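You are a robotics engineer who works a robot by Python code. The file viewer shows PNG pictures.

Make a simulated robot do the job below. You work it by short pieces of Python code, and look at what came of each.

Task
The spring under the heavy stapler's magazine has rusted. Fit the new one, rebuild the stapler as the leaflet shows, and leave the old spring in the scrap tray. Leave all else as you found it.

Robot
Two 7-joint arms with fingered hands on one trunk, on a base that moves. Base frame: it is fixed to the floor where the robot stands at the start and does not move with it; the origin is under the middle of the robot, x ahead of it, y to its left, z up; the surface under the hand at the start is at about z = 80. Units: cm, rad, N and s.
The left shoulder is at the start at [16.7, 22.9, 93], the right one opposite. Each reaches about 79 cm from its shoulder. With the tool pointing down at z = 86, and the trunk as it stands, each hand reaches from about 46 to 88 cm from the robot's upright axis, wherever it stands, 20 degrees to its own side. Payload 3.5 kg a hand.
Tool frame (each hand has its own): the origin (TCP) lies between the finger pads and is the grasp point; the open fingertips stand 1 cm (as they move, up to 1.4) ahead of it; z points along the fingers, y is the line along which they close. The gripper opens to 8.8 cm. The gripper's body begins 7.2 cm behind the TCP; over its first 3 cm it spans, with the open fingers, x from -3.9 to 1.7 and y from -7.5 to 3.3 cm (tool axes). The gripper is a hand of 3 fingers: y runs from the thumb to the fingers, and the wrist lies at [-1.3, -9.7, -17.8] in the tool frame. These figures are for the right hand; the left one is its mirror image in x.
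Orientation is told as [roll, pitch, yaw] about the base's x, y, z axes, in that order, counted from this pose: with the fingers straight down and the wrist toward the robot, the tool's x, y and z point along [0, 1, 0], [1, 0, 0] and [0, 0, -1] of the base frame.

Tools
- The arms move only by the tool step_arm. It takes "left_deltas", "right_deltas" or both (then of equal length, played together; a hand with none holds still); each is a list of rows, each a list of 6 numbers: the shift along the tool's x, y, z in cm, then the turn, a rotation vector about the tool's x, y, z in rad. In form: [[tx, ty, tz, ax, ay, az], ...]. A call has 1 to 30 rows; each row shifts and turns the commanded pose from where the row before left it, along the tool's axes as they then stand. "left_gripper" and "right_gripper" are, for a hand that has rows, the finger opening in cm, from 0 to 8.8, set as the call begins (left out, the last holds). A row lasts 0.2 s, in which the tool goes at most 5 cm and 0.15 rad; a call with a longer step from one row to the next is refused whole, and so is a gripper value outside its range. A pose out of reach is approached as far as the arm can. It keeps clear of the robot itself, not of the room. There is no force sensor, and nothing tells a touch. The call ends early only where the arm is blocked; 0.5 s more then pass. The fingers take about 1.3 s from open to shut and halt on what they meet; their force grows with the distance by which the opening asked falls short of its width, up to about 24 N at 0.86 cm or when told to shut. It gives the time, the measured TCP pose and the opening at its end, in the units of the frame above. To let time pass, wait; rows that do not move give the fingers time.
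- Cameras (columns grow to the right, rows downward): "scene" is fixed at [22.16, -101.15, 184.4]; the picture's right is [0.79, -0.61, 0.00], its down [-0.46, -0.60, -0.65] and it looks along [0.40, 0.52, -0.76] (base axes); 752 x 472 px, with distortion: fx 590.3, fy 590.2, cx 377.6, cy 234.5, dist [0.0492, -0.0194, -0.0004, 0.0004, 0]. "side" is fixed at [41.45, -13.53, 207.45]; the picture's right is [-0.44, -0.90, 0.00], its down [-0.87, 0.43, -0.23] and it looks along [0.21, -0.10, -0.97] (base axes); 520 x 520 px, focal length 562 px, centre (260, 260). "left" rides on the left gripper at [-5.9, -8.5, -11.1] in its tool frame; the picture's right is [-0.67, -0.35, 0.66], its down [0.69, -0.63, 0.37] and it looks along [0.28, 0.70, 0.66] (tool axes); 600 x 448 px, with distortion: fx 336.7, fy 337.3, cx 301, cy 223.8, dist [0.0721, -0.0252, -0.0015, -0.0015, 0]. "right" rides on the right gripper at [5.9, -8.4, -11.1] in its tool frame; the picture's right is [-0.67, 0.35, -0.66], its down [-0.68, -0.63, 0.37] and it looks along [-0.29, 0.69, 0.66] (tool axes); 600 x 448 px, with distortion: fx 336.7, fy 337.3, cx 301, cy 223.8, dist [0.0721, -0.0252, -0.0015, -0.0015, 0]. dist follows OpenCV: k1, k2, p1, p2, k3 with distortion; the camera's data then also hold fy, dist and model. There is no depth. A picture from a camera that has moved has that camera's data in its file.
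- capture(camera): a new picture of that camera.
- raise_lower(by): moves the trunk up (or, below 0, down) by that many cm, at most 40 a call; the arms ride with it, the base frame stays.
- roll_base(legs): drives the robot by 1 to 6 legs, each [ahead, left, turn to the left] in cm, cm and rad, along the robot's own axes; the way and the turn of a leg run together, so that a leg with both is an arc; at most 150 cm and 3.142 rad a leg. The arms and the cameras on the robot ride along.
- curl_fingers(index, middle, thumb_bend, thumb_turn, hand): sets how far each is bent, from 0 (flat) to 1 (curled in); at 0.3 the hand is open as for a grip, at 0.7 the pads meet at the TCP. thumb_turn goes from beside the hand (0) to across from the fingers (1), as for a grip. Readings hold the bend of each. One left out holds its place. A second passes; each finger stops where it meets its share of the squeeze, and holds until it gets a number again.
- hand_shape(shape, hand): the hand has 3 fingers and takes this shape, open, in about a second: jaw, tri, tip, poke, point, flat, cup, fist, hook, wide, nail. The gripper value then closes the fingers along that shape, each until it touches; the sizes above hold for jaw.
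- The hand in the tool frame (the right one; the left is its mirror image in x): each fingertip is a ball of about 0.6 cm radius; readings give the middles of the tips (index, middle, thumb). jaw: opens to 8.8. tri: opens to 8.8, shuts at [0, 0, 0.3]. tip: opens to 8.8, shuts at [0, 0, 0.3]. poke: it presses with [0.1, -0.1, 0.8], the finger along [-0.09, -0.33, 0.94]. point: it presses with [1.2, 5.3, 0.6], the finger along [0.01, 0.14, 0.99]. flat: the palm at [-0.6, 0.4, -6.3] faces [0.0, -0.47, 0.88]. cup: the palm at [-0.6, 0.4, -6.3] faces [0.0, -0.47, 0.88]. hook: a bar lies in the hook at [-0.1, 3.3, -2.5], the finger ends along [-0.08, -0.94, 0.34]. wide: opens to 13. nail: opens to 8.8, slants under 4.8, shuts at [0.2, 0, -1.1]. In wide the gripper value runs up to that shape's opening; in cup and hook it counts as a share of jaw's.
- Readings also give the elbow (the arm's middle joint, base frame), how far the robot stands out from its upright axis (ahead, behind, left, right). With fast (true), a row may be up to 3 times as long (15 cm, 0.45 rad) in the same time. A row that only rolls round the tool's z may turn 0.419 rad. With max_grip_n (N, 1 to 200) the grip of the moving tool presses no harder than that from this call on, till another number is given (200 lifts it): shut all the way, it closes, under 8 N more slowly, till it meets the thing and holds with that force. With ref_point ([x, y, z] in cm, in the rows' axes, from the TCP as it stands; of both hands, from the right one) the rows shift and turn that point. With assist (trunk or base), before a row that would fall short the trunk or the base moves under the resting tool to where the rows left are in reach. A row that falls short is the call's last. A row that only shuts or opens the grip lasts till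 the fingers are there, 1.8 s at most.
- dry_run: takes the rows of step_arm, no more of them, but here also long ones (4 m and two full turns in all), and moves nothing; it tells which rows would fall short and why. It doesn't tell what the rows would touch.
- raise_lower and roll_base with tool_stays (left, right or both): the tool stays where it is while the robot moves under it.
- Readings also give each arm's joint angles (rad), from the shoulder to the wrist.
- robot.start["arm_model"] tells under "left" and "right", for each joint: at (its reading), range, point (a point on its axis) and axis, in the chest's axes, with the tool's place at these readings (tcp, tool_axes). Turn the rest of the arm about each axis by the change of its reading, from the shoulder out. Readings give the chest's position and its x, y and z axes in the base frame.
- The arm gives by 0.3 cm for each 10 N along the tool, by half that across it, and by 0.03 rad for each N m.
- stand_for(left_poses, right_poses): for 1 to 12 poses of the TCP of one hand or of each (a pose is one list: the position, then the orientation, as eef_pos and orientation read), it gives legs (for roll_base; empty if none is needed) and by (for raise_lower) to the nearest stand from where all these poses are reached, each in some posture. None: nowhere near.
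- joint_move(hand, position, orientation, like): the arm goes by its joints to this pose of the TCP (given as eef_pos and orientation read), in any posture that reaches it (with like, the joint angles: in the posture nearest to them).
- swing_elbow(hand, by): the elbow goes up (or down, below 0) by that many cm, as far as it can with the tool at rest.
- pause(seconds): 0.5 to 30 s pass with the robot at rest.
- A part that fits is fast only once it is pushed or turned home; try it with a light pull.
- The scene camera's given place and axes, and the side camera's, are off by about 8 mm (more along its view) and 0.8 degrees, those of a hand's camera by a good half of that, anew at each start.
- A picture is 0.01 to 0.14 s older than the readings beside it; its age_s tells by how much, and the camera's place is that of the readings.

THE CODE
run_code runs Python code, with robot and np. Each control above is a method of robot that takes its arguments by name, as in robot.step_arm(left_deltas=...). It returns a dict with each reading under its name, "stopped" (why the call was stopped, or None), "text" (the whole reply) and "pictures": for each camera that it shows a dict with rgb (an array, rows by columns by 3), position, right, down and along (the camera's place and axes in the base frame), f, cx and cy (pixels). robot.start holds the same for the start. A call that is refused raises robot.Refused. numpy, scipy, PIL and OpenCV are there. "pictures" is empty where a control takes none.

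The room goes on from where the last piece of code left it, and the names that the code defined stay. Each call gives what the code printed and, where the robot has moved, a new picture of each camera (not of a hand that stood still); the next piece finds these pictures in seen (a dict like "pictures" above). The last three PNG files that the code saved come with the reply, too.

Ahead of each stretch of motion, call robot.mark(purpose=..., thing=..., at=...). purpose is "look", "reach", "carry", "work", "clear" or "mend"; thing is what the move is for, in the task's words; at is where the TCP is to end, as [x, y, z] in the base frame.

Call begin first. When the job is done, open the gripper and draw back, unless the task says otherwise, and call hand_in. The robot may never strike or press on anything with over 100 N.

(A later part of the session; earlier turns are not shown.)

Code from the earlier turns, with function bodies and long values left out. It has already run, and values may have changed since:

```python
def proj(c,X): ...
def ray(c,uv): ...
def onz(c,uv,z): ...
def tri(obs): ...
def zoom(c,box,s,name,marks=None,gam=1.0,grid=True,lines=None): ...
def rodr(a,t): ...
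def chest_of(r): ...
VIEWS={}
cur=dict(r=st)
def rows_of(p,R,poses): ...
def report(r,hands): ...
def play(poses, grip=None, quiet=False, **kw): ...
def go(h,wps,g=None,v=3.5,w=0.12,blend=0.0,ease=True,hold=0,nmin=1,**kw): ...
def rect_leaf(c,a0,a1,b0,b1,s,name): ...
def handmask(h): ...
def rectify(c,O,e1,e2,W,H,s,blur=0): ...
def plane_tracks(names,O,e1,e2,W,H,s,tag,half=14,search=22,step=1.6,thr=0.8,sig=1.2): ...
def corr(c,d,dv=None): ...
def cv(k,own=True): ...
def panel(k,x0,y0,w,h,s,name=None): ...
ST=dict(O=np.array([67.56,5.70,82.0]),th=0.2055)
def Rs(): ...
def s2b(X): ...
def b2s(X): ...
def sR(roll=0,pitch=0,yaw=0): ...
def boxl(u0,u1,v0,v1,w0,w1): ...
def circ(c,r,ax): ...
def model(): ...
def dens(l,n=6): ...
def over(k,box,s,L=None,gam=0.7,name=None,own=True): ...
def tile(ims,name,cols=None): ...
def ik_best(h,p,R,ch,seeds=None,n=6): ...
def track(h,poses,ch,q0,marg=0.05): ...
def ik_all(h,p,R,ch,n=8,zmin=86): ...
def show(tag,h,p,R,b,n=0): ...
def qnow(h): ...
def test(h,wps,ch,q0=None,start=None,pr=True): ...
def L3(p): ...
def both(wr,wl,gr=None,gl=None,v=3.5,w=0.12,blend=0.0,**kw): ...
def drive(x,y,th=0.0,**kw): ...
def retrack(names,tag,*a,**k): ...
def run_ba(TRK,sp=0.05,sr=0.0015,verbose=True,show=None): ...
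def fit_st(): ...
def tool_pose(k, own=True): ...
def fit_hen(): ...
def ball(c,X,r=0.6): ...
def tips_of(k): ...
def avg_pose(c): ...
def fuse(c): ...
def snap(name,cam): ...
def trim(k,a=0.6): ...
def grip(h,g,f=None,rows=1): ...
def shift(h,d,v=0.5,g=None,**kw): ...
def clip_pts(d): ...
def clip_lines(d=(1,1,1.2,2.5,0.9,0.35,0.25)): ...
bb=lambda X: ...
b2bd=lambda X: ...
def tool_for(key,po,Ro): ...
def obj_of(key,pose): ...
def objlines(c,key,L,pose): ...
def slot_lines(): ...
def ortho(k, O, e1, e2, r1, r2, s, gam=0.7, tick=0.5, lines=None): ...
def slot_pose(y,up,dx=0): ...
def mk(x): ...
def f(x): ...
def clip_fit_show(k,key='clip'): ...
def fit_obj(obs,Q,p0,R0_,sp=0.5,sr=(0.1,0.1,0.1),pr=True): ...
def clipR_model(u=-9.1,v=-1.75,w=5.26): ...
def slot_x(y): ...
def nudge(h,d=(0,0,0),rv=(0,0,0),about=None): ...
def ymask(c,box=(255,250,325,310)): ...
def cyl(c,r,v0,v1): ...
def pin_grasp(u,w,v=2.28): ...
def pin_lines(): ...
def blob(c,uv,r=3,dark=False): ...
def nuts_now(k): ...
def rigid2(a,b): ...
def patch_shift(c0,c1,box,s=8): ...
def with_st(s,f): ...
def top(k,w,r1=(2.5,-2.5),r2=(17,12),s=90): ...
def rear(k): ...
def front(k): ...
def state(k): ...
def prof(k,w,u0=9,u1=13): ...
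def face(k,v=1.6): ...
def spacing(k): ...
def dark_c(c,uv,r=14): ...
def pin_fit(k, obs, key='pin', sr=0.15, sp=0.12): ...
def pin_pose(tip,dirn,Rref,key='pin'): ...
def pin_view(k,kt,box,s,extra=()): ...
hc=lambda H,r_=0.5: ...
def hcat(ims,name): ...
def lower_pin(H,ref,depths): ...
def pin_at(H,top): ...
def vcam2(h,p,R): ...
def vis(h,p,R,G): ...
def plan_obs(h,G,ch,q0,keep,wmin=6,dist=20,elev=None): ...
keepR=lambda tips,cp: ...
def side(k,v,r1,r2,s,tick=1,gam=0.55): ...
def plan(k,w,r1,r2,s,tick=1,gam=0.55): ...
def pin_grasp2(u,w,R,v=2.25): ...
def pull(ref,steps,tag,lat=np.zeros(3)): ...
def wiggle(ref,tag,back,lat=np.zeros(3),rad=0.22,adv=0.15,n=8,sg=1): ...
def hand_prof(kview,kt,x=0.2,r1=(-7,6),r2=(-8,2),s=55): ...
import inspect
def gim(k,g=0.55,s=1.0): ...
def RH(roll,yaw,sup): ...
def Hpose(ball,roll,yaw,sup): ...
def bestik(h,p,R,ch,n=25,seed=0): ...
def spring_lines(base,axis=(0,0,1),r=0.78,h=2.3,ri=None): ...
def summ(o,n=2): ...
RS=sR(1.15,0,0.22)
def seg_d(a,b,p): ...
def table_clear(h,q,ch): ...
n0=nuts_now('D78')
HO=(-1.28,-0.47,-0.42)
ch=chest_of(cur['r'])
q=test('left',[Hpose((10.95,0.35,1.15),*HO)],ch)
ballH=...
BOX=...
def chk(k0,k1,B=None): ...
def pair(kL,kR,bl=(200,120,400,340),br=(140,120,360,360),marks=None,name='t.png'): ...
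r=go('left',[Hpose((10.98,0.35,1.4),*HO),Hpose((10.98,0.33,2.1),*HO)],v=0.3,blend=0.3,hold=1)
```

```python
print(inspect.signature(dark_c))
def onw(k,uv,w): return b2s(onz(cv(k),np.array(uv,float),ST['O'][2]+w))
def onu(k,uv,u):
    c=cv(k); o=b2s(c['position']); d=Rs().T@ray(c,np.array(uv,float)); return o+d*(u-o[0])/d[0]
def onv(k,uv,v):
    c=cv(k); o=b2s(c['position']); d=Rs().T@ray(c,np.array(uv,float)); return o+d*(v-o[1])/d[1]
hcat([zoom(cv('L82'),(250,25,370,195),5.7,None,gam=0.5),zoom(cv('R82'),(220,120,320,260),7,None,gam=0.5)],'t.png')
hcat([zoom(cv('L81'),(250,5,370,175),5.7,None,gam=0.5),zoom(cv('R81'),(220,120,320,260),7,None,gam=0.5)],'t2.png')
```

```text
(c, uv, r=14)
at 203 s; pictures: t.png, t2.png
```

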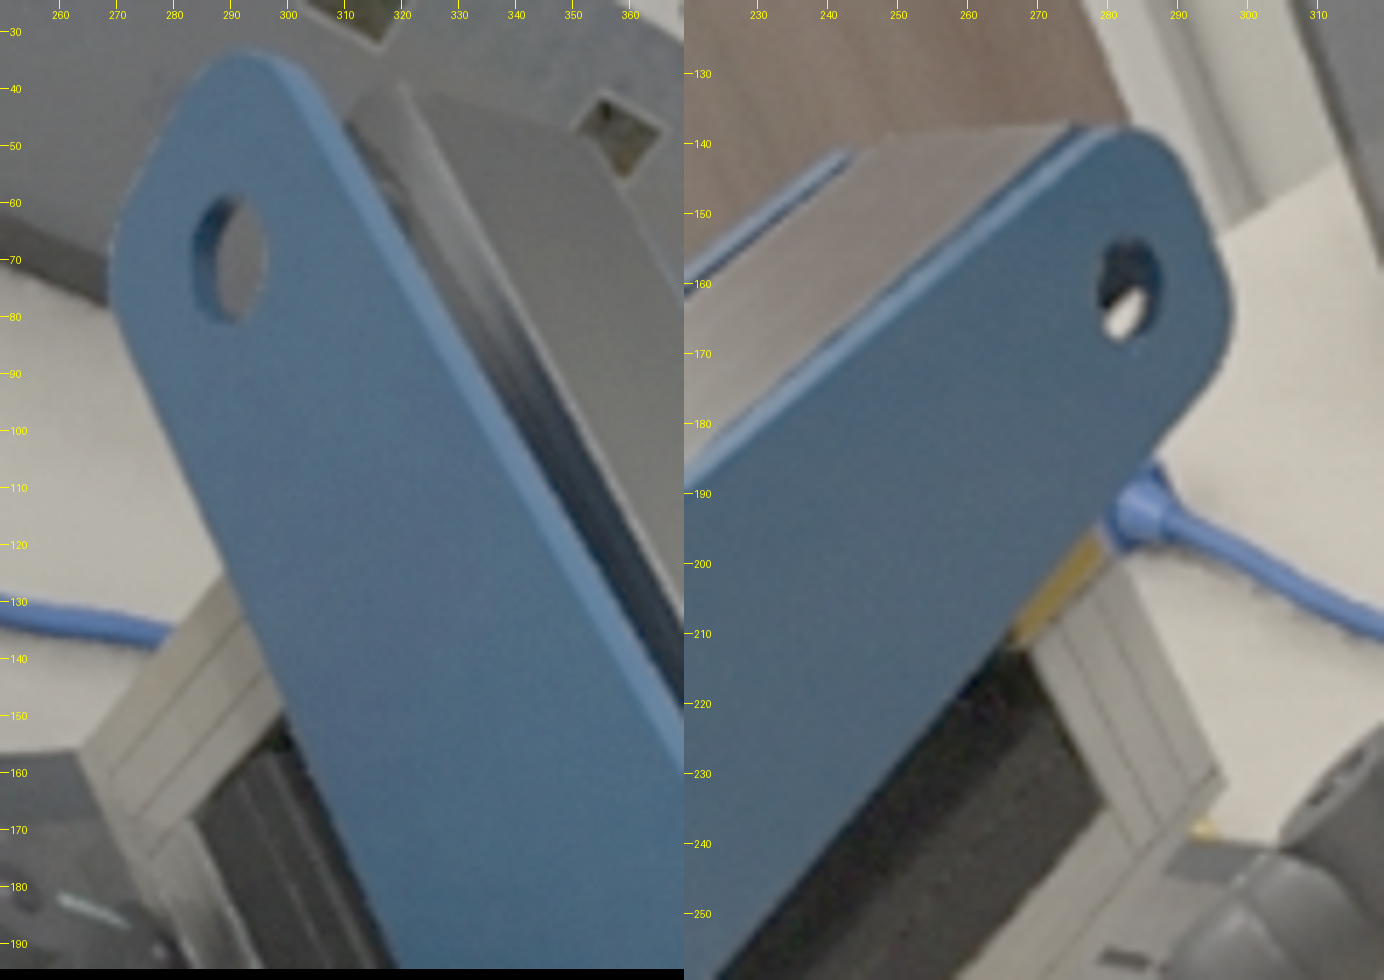

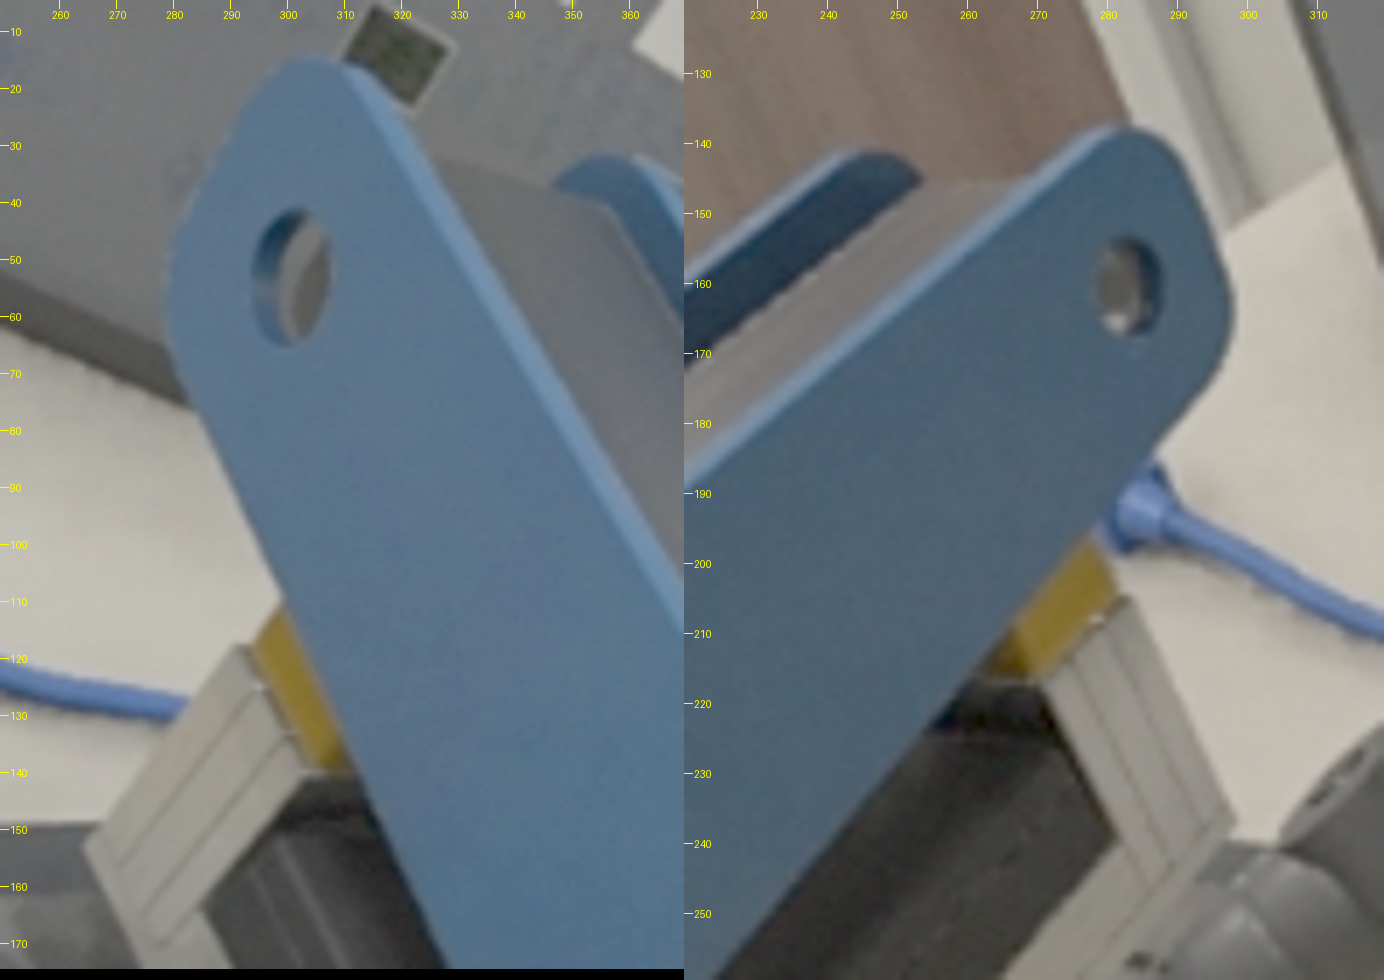

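```python
print('holeL',onw('L82',(289.8,70),7.42).round(2),onw('L81',(300.5,53),7.42).round(2),'holeR',onw('R82',(283,160.5),7.42).round(2))
print('before: L bottom',onw('L81',(264.3,153),2.05).round(2),'L top',onw('L81',(292,117),4.8).round(2),'R bottom',onw('R81',(298.4,236.7),2.05).round(2),'R top',onw('R81',(283,204.5),4.8).round(2))
for w in (2.6,2.7,2.8): print('now',w,'L bottom',onw('L82',(263,156.5),w+0.08).round(2),'R bottom',onw('R82',(297.2,231.3),w-0.03).round(2),'R top',onw('R82',(281.3,198.5),w+2.72).round(2))
print('lever before',tri([(cv('L81'),np.array((356,40.5))),(cv('R81'),np.array((277,145)))]))
X,e=tri([(cv('L82'),np.array((320,39.))),(cv('R82'),np.array((248,139.)))]); print('lever FL',b2s(X).round(2),e)
X,e=tri([(cv('L82'),np.array((352,48.))),(cv('R82'),np.array((275,137.)))]); print('lever FR',b2s(X).round(2),e)
snap('D82','side'); snap('S82','scene')
hcat([zoom(cv('D78'),(50,240,190,400),5.5,None,gam=0.7),zoom(cv('D82'),(50,240,190,400),5.5,None,gam=0.7)],'t.png')
```

```text
holeL [14.67  1.71  7.42] [14.77  1.69  7.42] holeR [14.66 -1.78  7.42]
before: L bottom [13.76  1.06  2.05] L top [13.79  0.93  4.8 ] R bottom [13.77 -1.14  2.05] R top [13.73 -1.14  4.8 ]
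now 2.6 L bottom [13.65  1.    2.68] R bottom [13.76 -1.29  2.57] R top [13.68 -1.31  5.32]
now 2.7 L bottom [13.58  1.09  2.78] R bottom [13.65 -1.41  2.67] R top [13.55 -1.46  5.42]
now 2.8 L bottom [13.52  1.18  2.88] R bottom [13.55 -1.53  2.77] R top [13.42 -1.61  5.52]
lever before (array([82.688,  8.009, 90.364]), [[-0.3, 0.8], [-0.0, -1.3]])
lever FL [15.04  0.77  8.82] [[-0.0, 0.1], [0.0, -0.2]]
lever FR [15.11 -1.47  8.74] [[-0.1, 0.1], [0.0, -0.2]]
at 203 s; pictures: t.png
```

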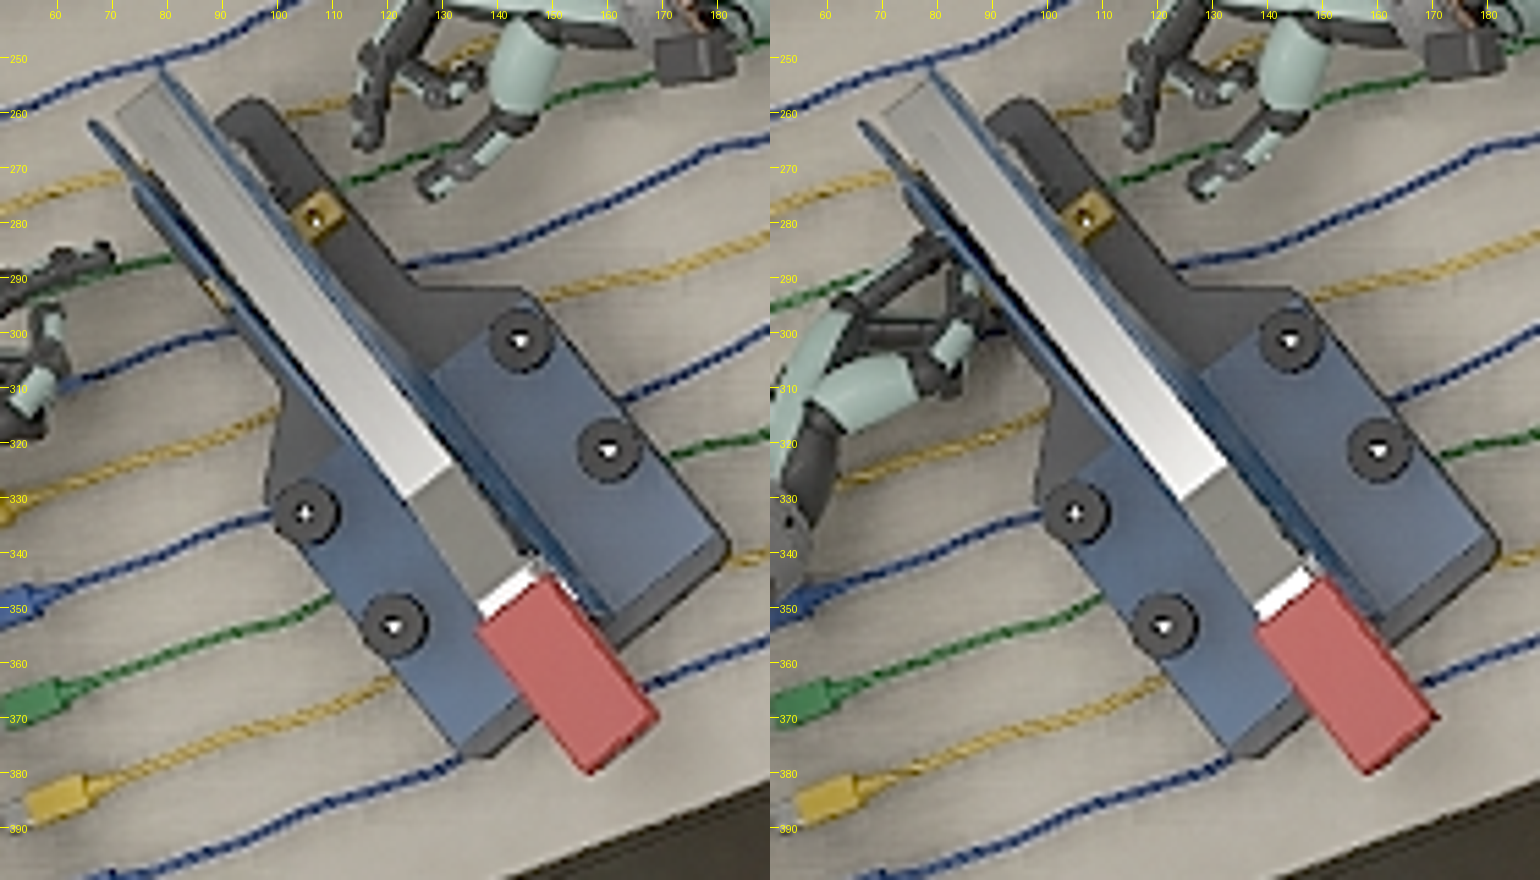

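```python
r=go('left',[Hpose((10.95,0.47,2.7),*HO),Hpose((10.88,0.52,3.5),*HO)],v=0.35,blend=0.3,hold=1)
snap('L83','left'); snap('R83','right')
print(patch_shift(VIEWS['R82'],VIEWS['R83'],(276,150,300,178)),patch_shift(VIEWS['R82'],VIEWS['R83'],(222,335,245,355)),patch_shift(VIEWS['R82'],VIEWS['R83'],(168,300,186,335))); print(ballH('L83'),r['left_fingertips'],r['left_elbow'])
pair('L83','R83',bl=(200,20,440,360),br=(100,80,360,380),marks=ballH('L83'))
```

```text
left p [72.78  9.78 86.6 ] o [-1.253  0.404 -0.112] gap 0.02 err [-0.054  0.067  0.043] [ 0.001  0.003 -0.009] q [ 0.754  1.438  0.045  1.695  2.611 -1.314  1.218]
[-0.08 -0.26  0.95] [-0.26  0.06  0.95] [-0.92 -7.2   0.51]
[10.914  0.538  3.344] [[-1.13, 5.4, -0.03], [0.83, -0.6, -4.77], [-1.5, 2.63, -2.17]] [40.26, 33.52, 86.18]
at 204 s; pictures: scene, left, side, t.png
```

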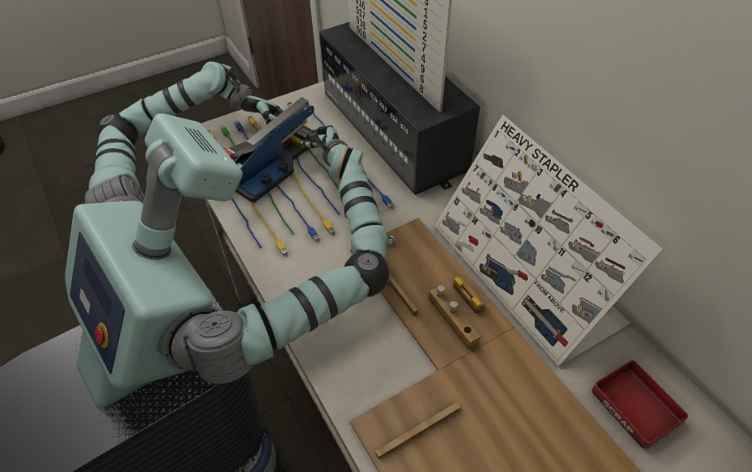

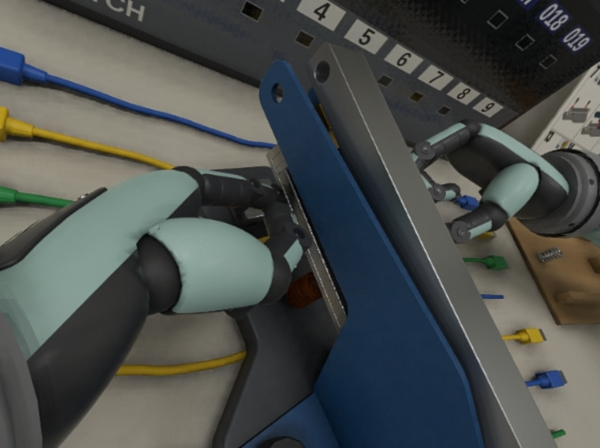

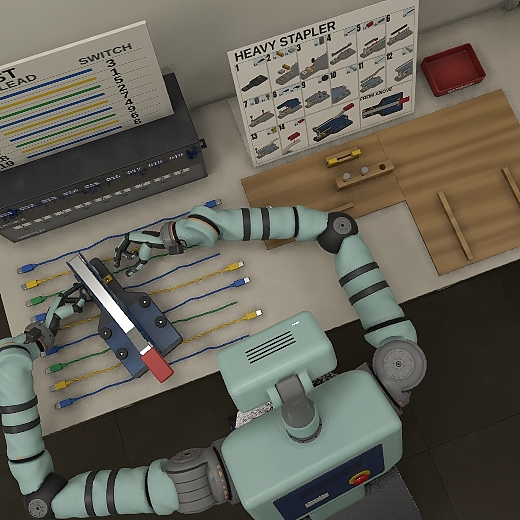

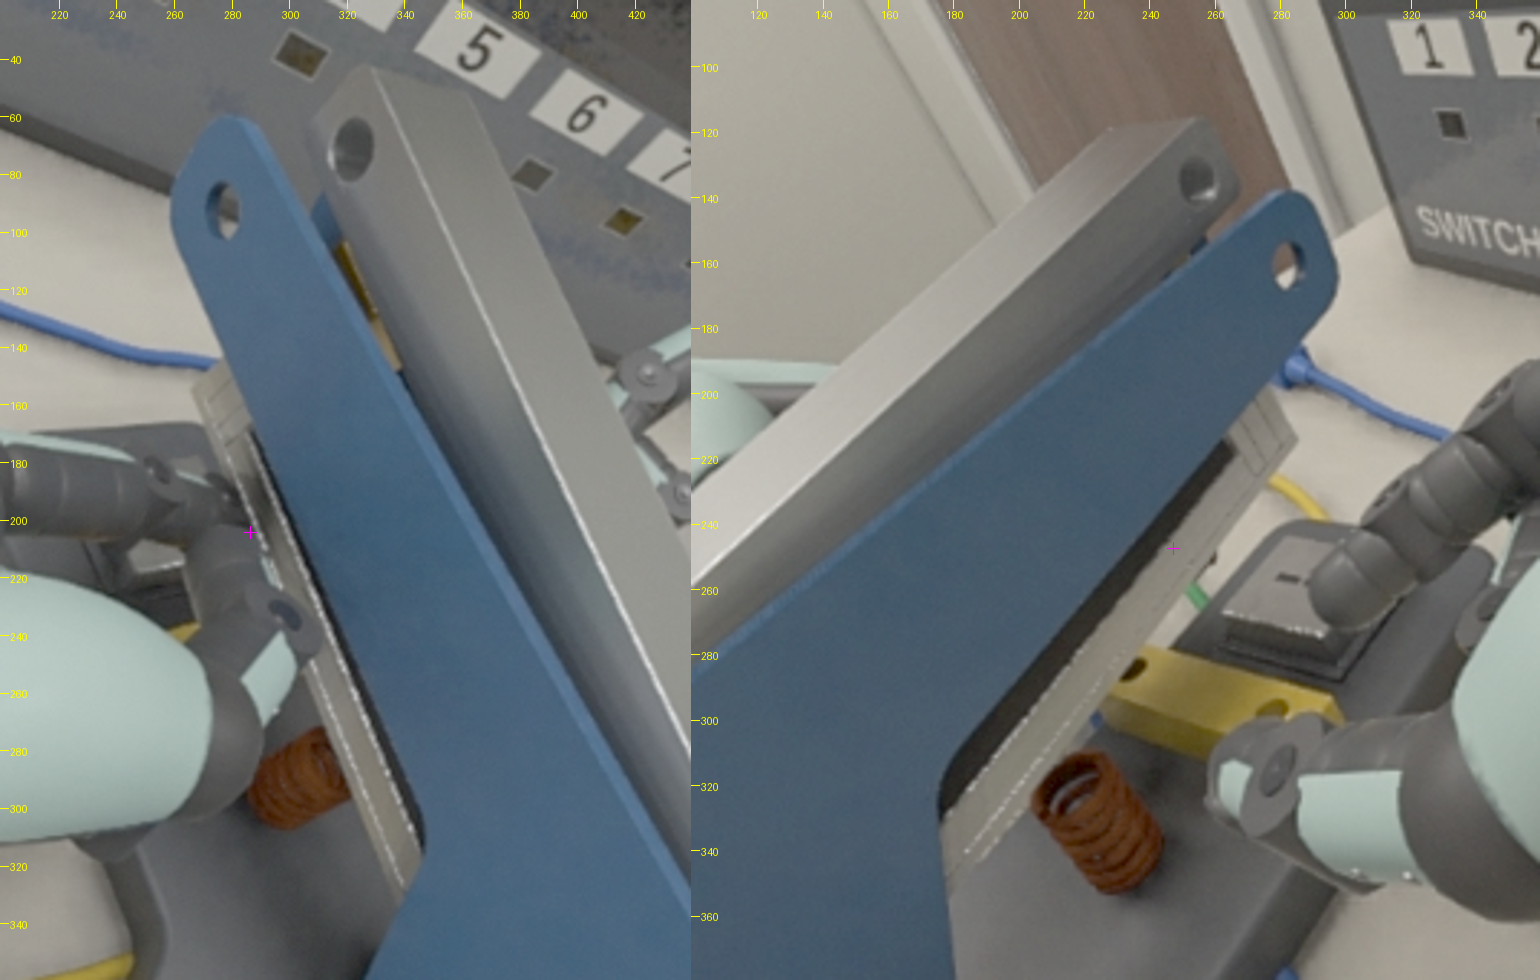

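```python
r=go('left',[Hpose((10.72,0.52,4.55),*HO)],v=0.35,blend=0.3,hold=1)
snap('L84','left'); snap('R84','right')
print(patch_shift(VIEWS['R83'],VIEWS['R84'],(276,150,300,178)),patch_shift(VIEWS['R83'],VIEWS['R84'],(222,335,245,355))); print(ballH('L84'),r['left_fingertips'],r['left_elbow'])
pair('L84','R84',bl=(200,20,440,360),br=(100,80,360,380),marks=ballH('L84'))
hcat([side('L84',1.1,(1,16),(-1,12),62),side('R84',-1.1,(1,16),(-1,12),62)],'t2.png')
hcat([zoom(cv('L84'),(260,255,340,325),12,None,gam=0.5),zoom(cv('R84'),(180,290,260,360),12,None,gam=0.5)],'t3.png')
```

```text
left p [72.74  9.52 87.44] o [-1.253  0.404 -0.11 ] gap 8.06 err [ 0.061 -0.155 -0.167] [ 0.001  0.003 -0.007] q [ 0.763  1.456  0.051  1.7    2.623 -1.316  1.236]
[-0.16 -0.12  0.98] [-0.41  0.13  0.88]
[10.392  0.501  4.247] [[-1.0, 5.0, 0.01], [0.83, -0.6, -4.77], [-1.5, 2.63, -2.17]] [39.8, 33.85, 87.03]
at 206 s; pictures: scene, left, side, t.png, t2.png, t3.png
```

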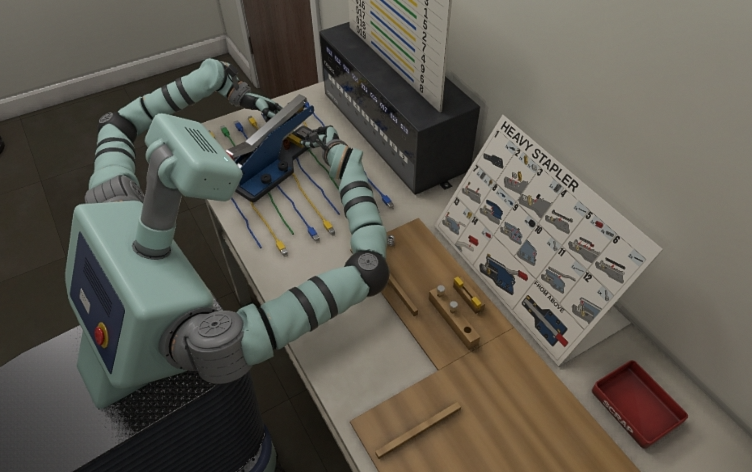

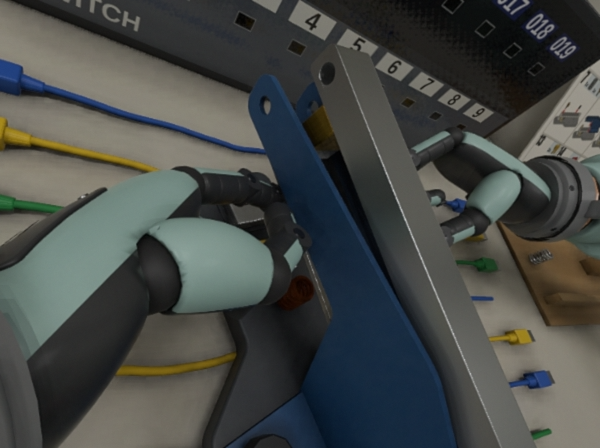

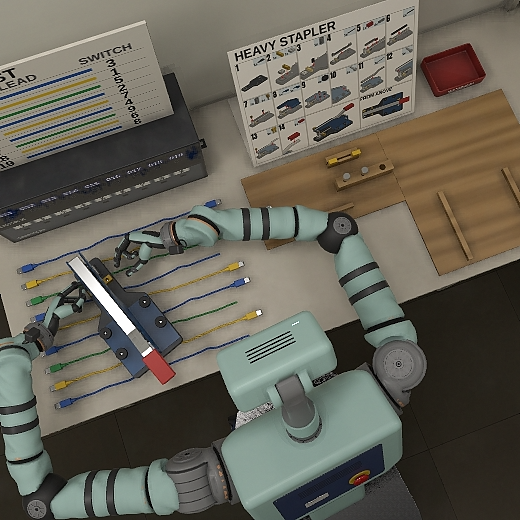

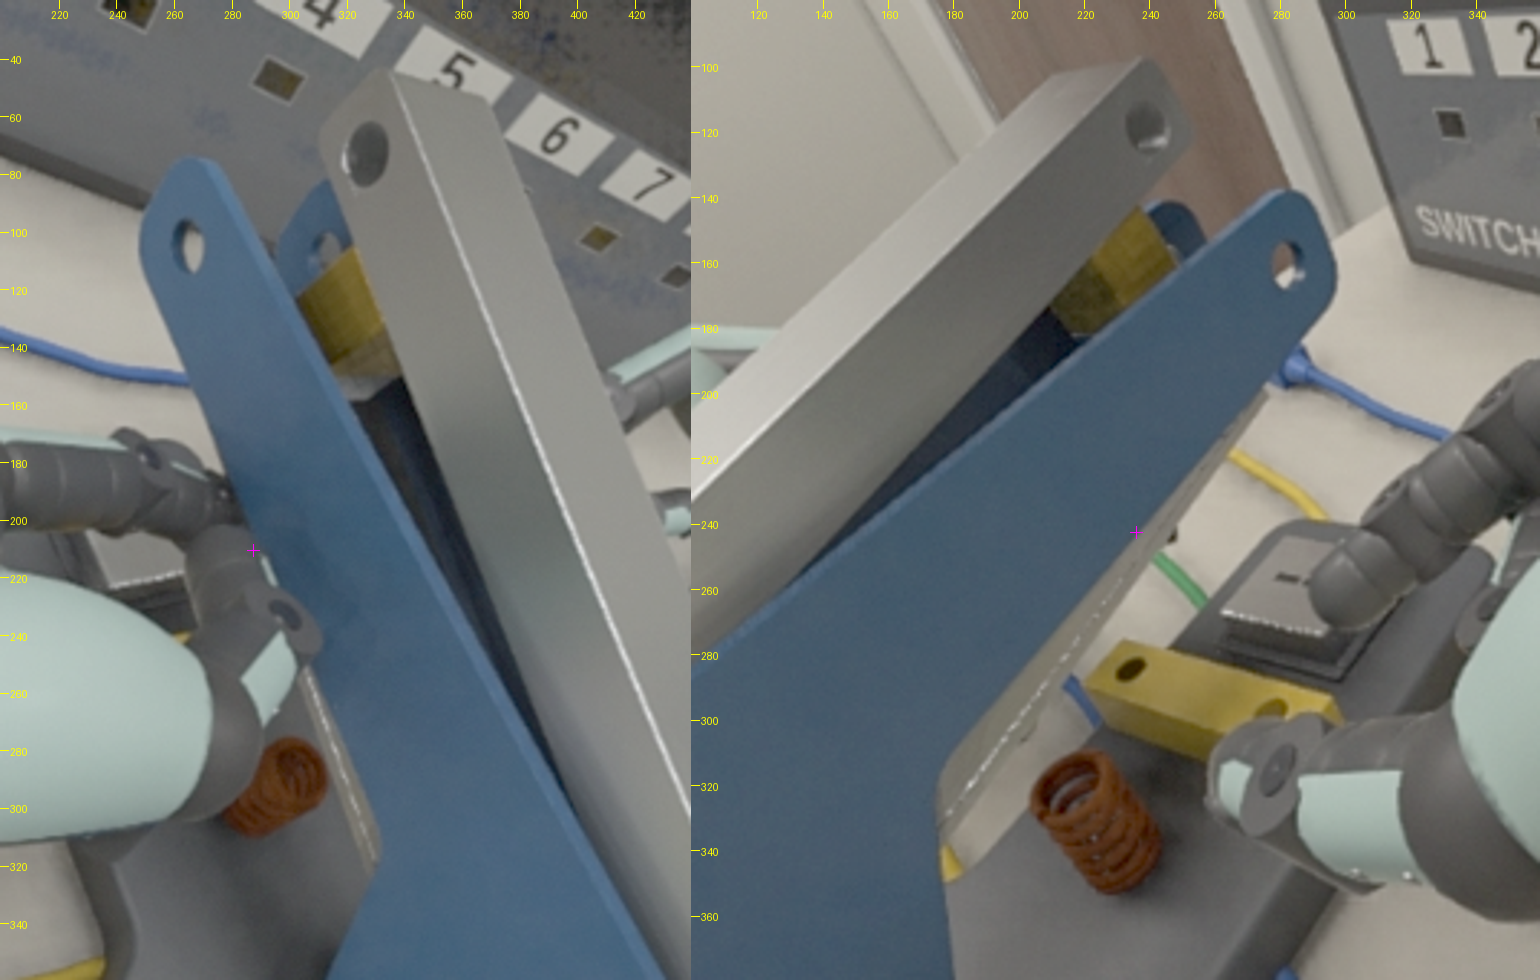

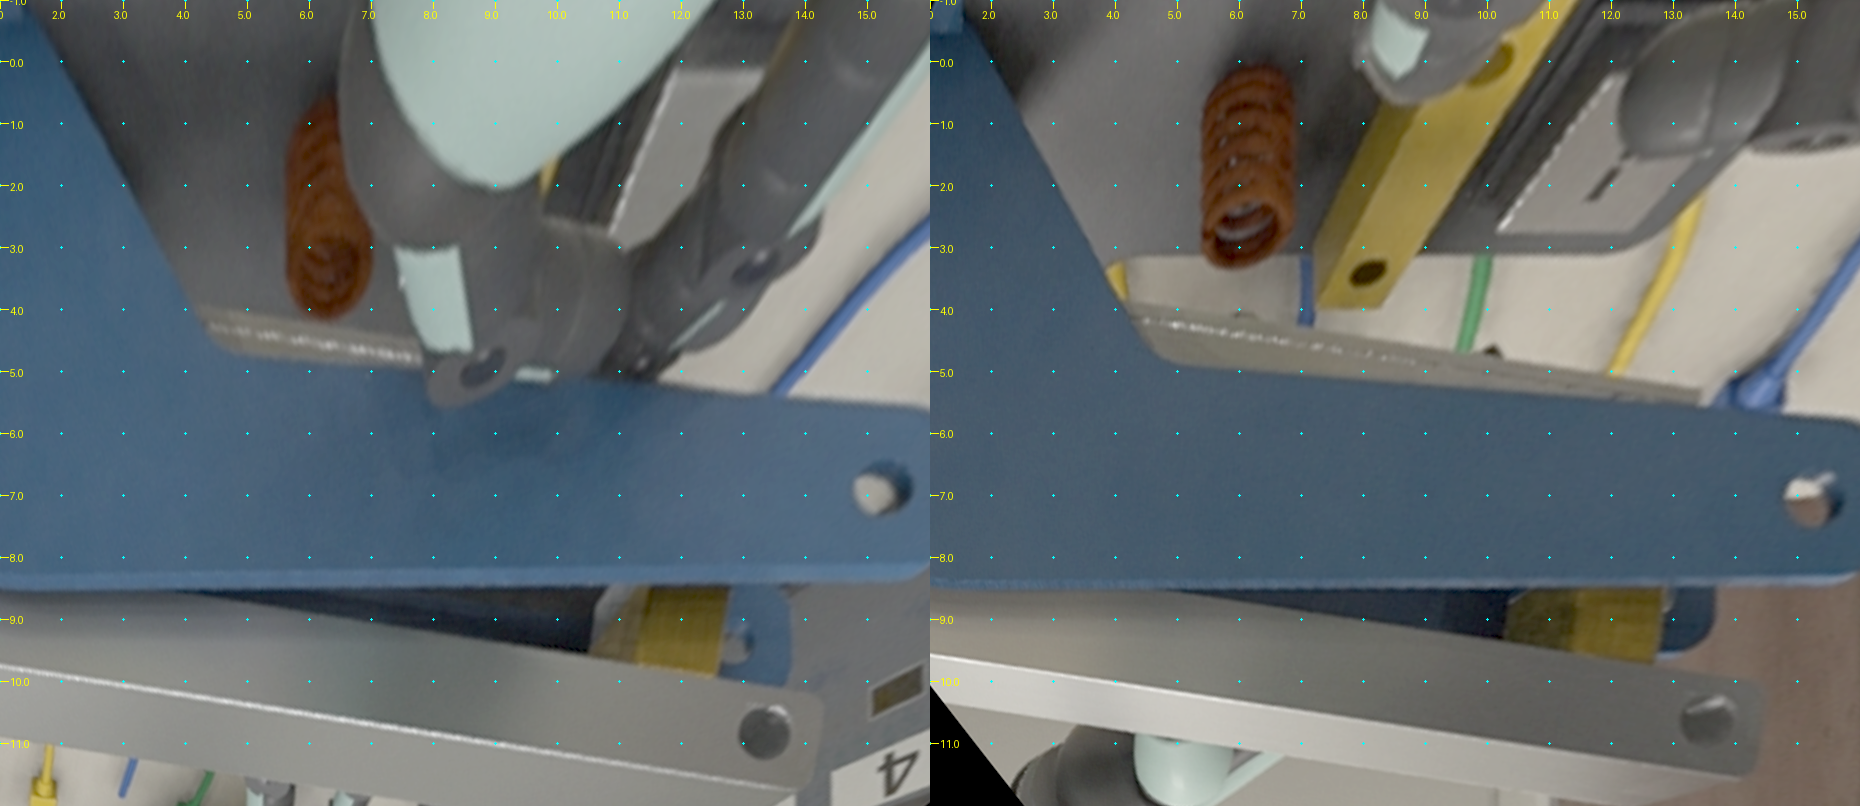

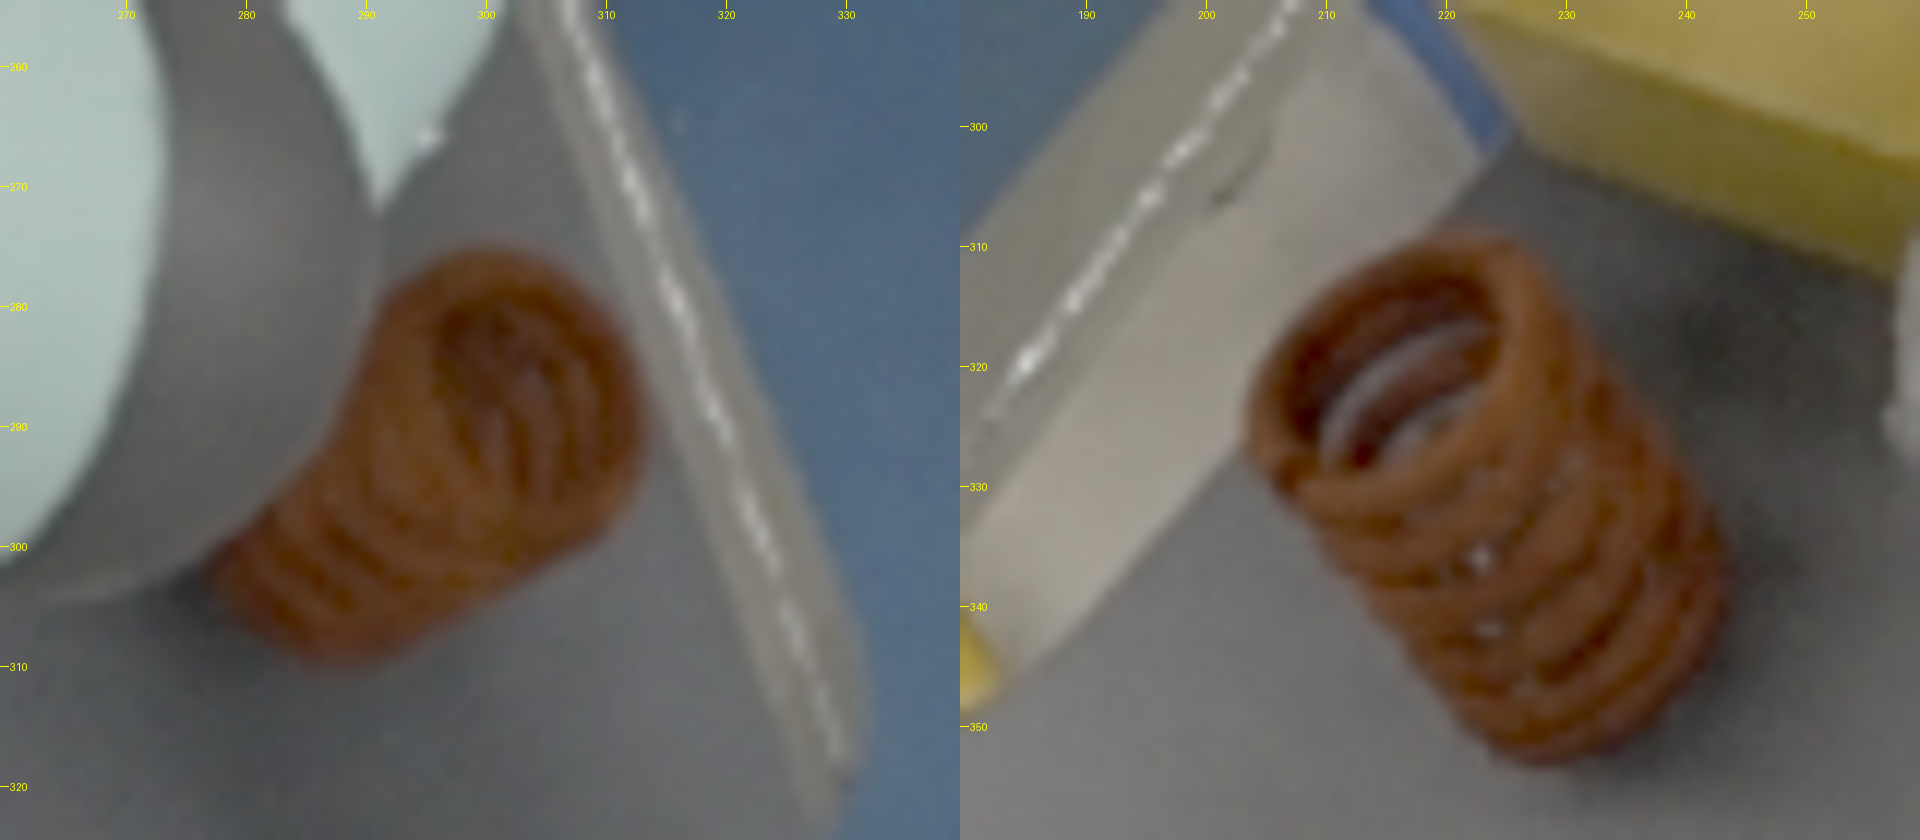

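```python
X,e=tri([(cv('L84'),np.array((302.2,287.0))),(cv('R84'),np.array((215.8,320.3)))]); print(b2s(X).round(2),e)
SP0=b2s(X)
def sp_show(items,base,axis=(0,0,1),h=2.2,r=0.77,name='t.png',hw=36,extra=None):
    ims=[]
    for k in items:
        c=cv(k); uv=proj(c,np.array(base)+np.array(axis)*h/2)[0]; u,v=int(uv[0]),int(uv[1])
        L=spring_lines(base,axis,r,h,0.55)+(extra or [])
        ims.append(zoom(c,(u-hw,v-hw,u+hw,v+hw),min(470,970/len(items))/hw,None,gam=0.5,lines=[proj(c,l) for l in L]))
    hcat(ims,name)
sp_show(['L84','R84'],X-[0,0,2.2])
print(onv('R84',(203.5,304.5),-0.3))
```

```text
[ 6.46 -0.05  1.86] [[0.1, 0.7], [0.4, -0.5]]
[ 6.337 -0.3    3.448]
at 206 s; pictures: t.png
```

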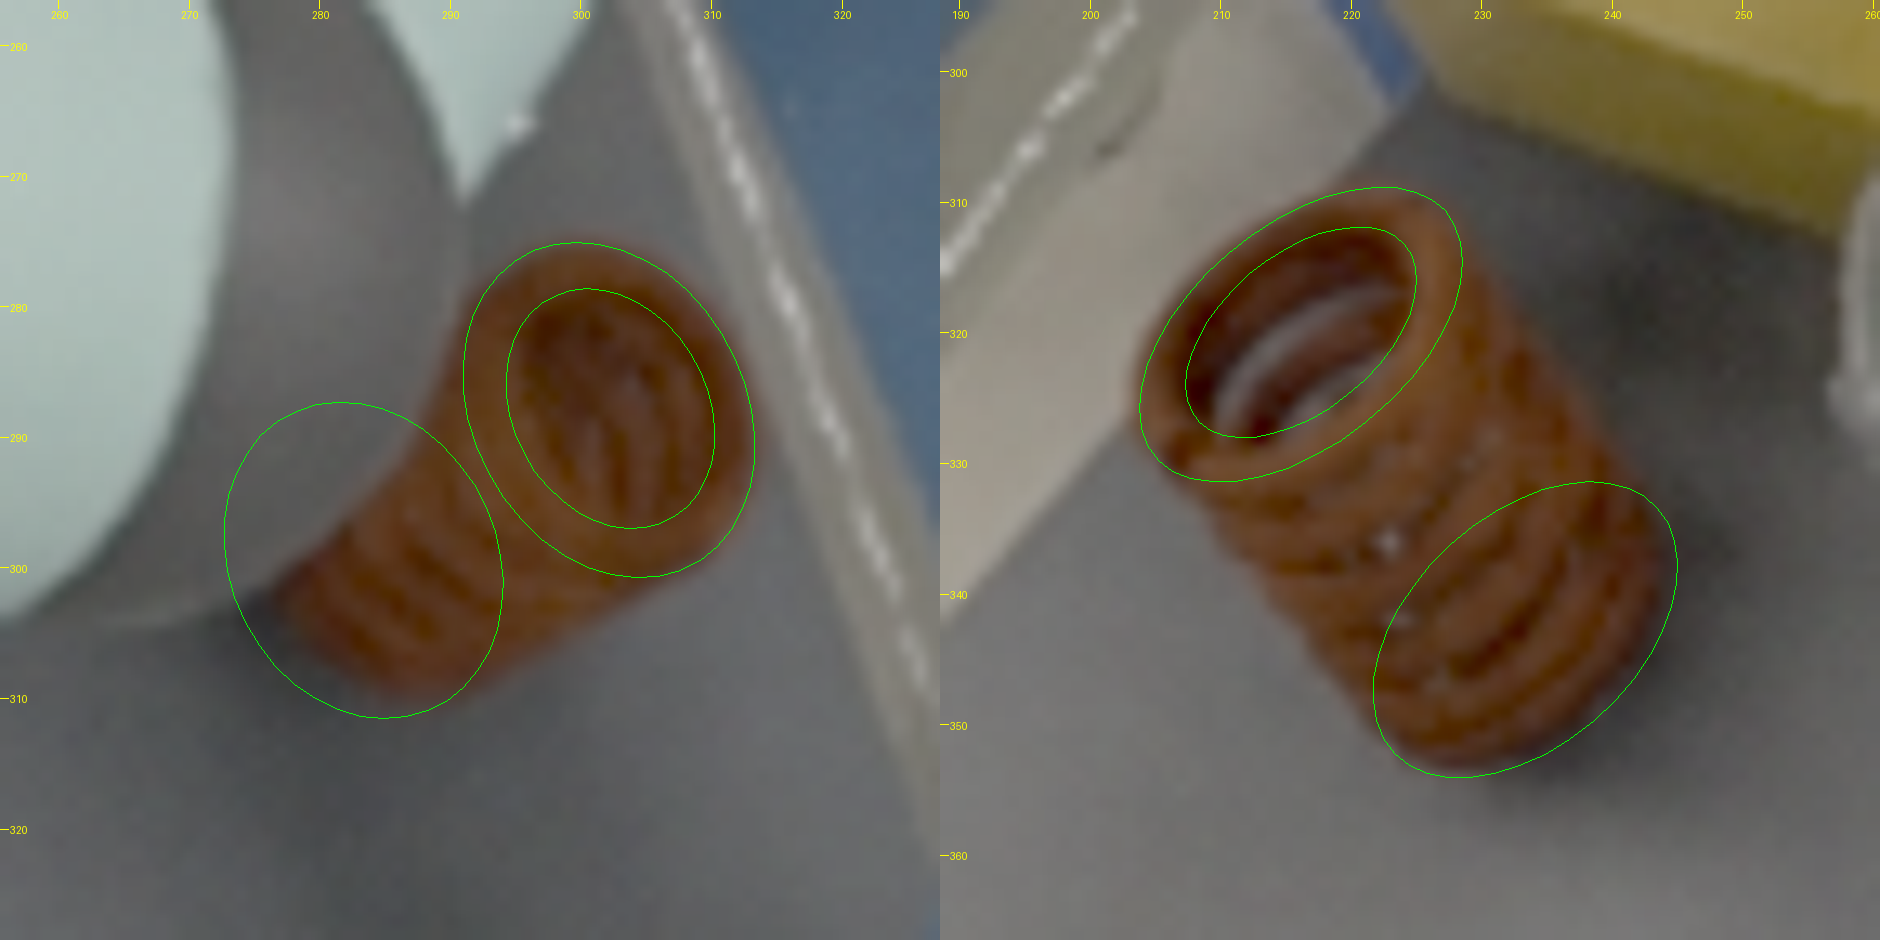

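```python
MID=np.array([0.09,0.0,0.38])
def Spose(c,R=None,back=0.0):
    R=RS if R is None else R
    return s2b(c)-R@MID-R[:,2]*back,R
SG=np.array([6.46,-0.05,1.5])
trim('R84',1)
robot.mark(purpose='reach',thing='the rusty spring',at=L3(Spose(SG)[0]))
r=go('right',[Spose(SG+[0,0,0.3],back=4),Spose(SG+[0,0,0.0],back=1.8)],g=2.35,v=1.2,blend=0.8,hold=1)
snap('L85','left'); snap('R85','right')
def tipsS(k):
    p,R=tool_pose(k); return b2s(p+np.array(VIEWS[k]['reading']['right_fingertips'])@R.T)
print(tipsS('R85').round(2),ballH('L85'),r['left_fingertips'],r['right_elbow'])
pair('L85','R85',bl=(220,150,420,360),br=(150,160,400,400),marks=tipsS('R85'))
snap('D85','side'); snap('S85','scene')
hcat([zoom(cv('D85'),(70,240,170,330),9,None,gam=0.7),zoom(cv('S85'),(260,100,360,190),9,None,gam=0.6)],'t2.png')
```

```text
trim right [-0.06 -0.03 -0.22] [-4.   0.5  4.5]
right p [74.94  5.44 84.38] o [ 1.151 -0.005  0.456] gap 2.08 err [ 0.089  0.039 -0.002] [ 0.003 -0.004 -0.003] q [ 1.953  0.476 -1.229  1.337 -1.604  0.433 -2.11 ]
[[ 8.55 -1.29  2.34]
 [ 7.44 -6.    3.28]
 [ 5.23 -2.1   2.26]] [10.582  0.395  4.288] [[-1.1, 5.22, -0.01], [0.83, -0.6, -4.77], [-1.5, 2.63, -2.17]] [61.91, -40.5, 89.95]
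at 207 s; pictures: scene, right, side, t.png, t2.png
```

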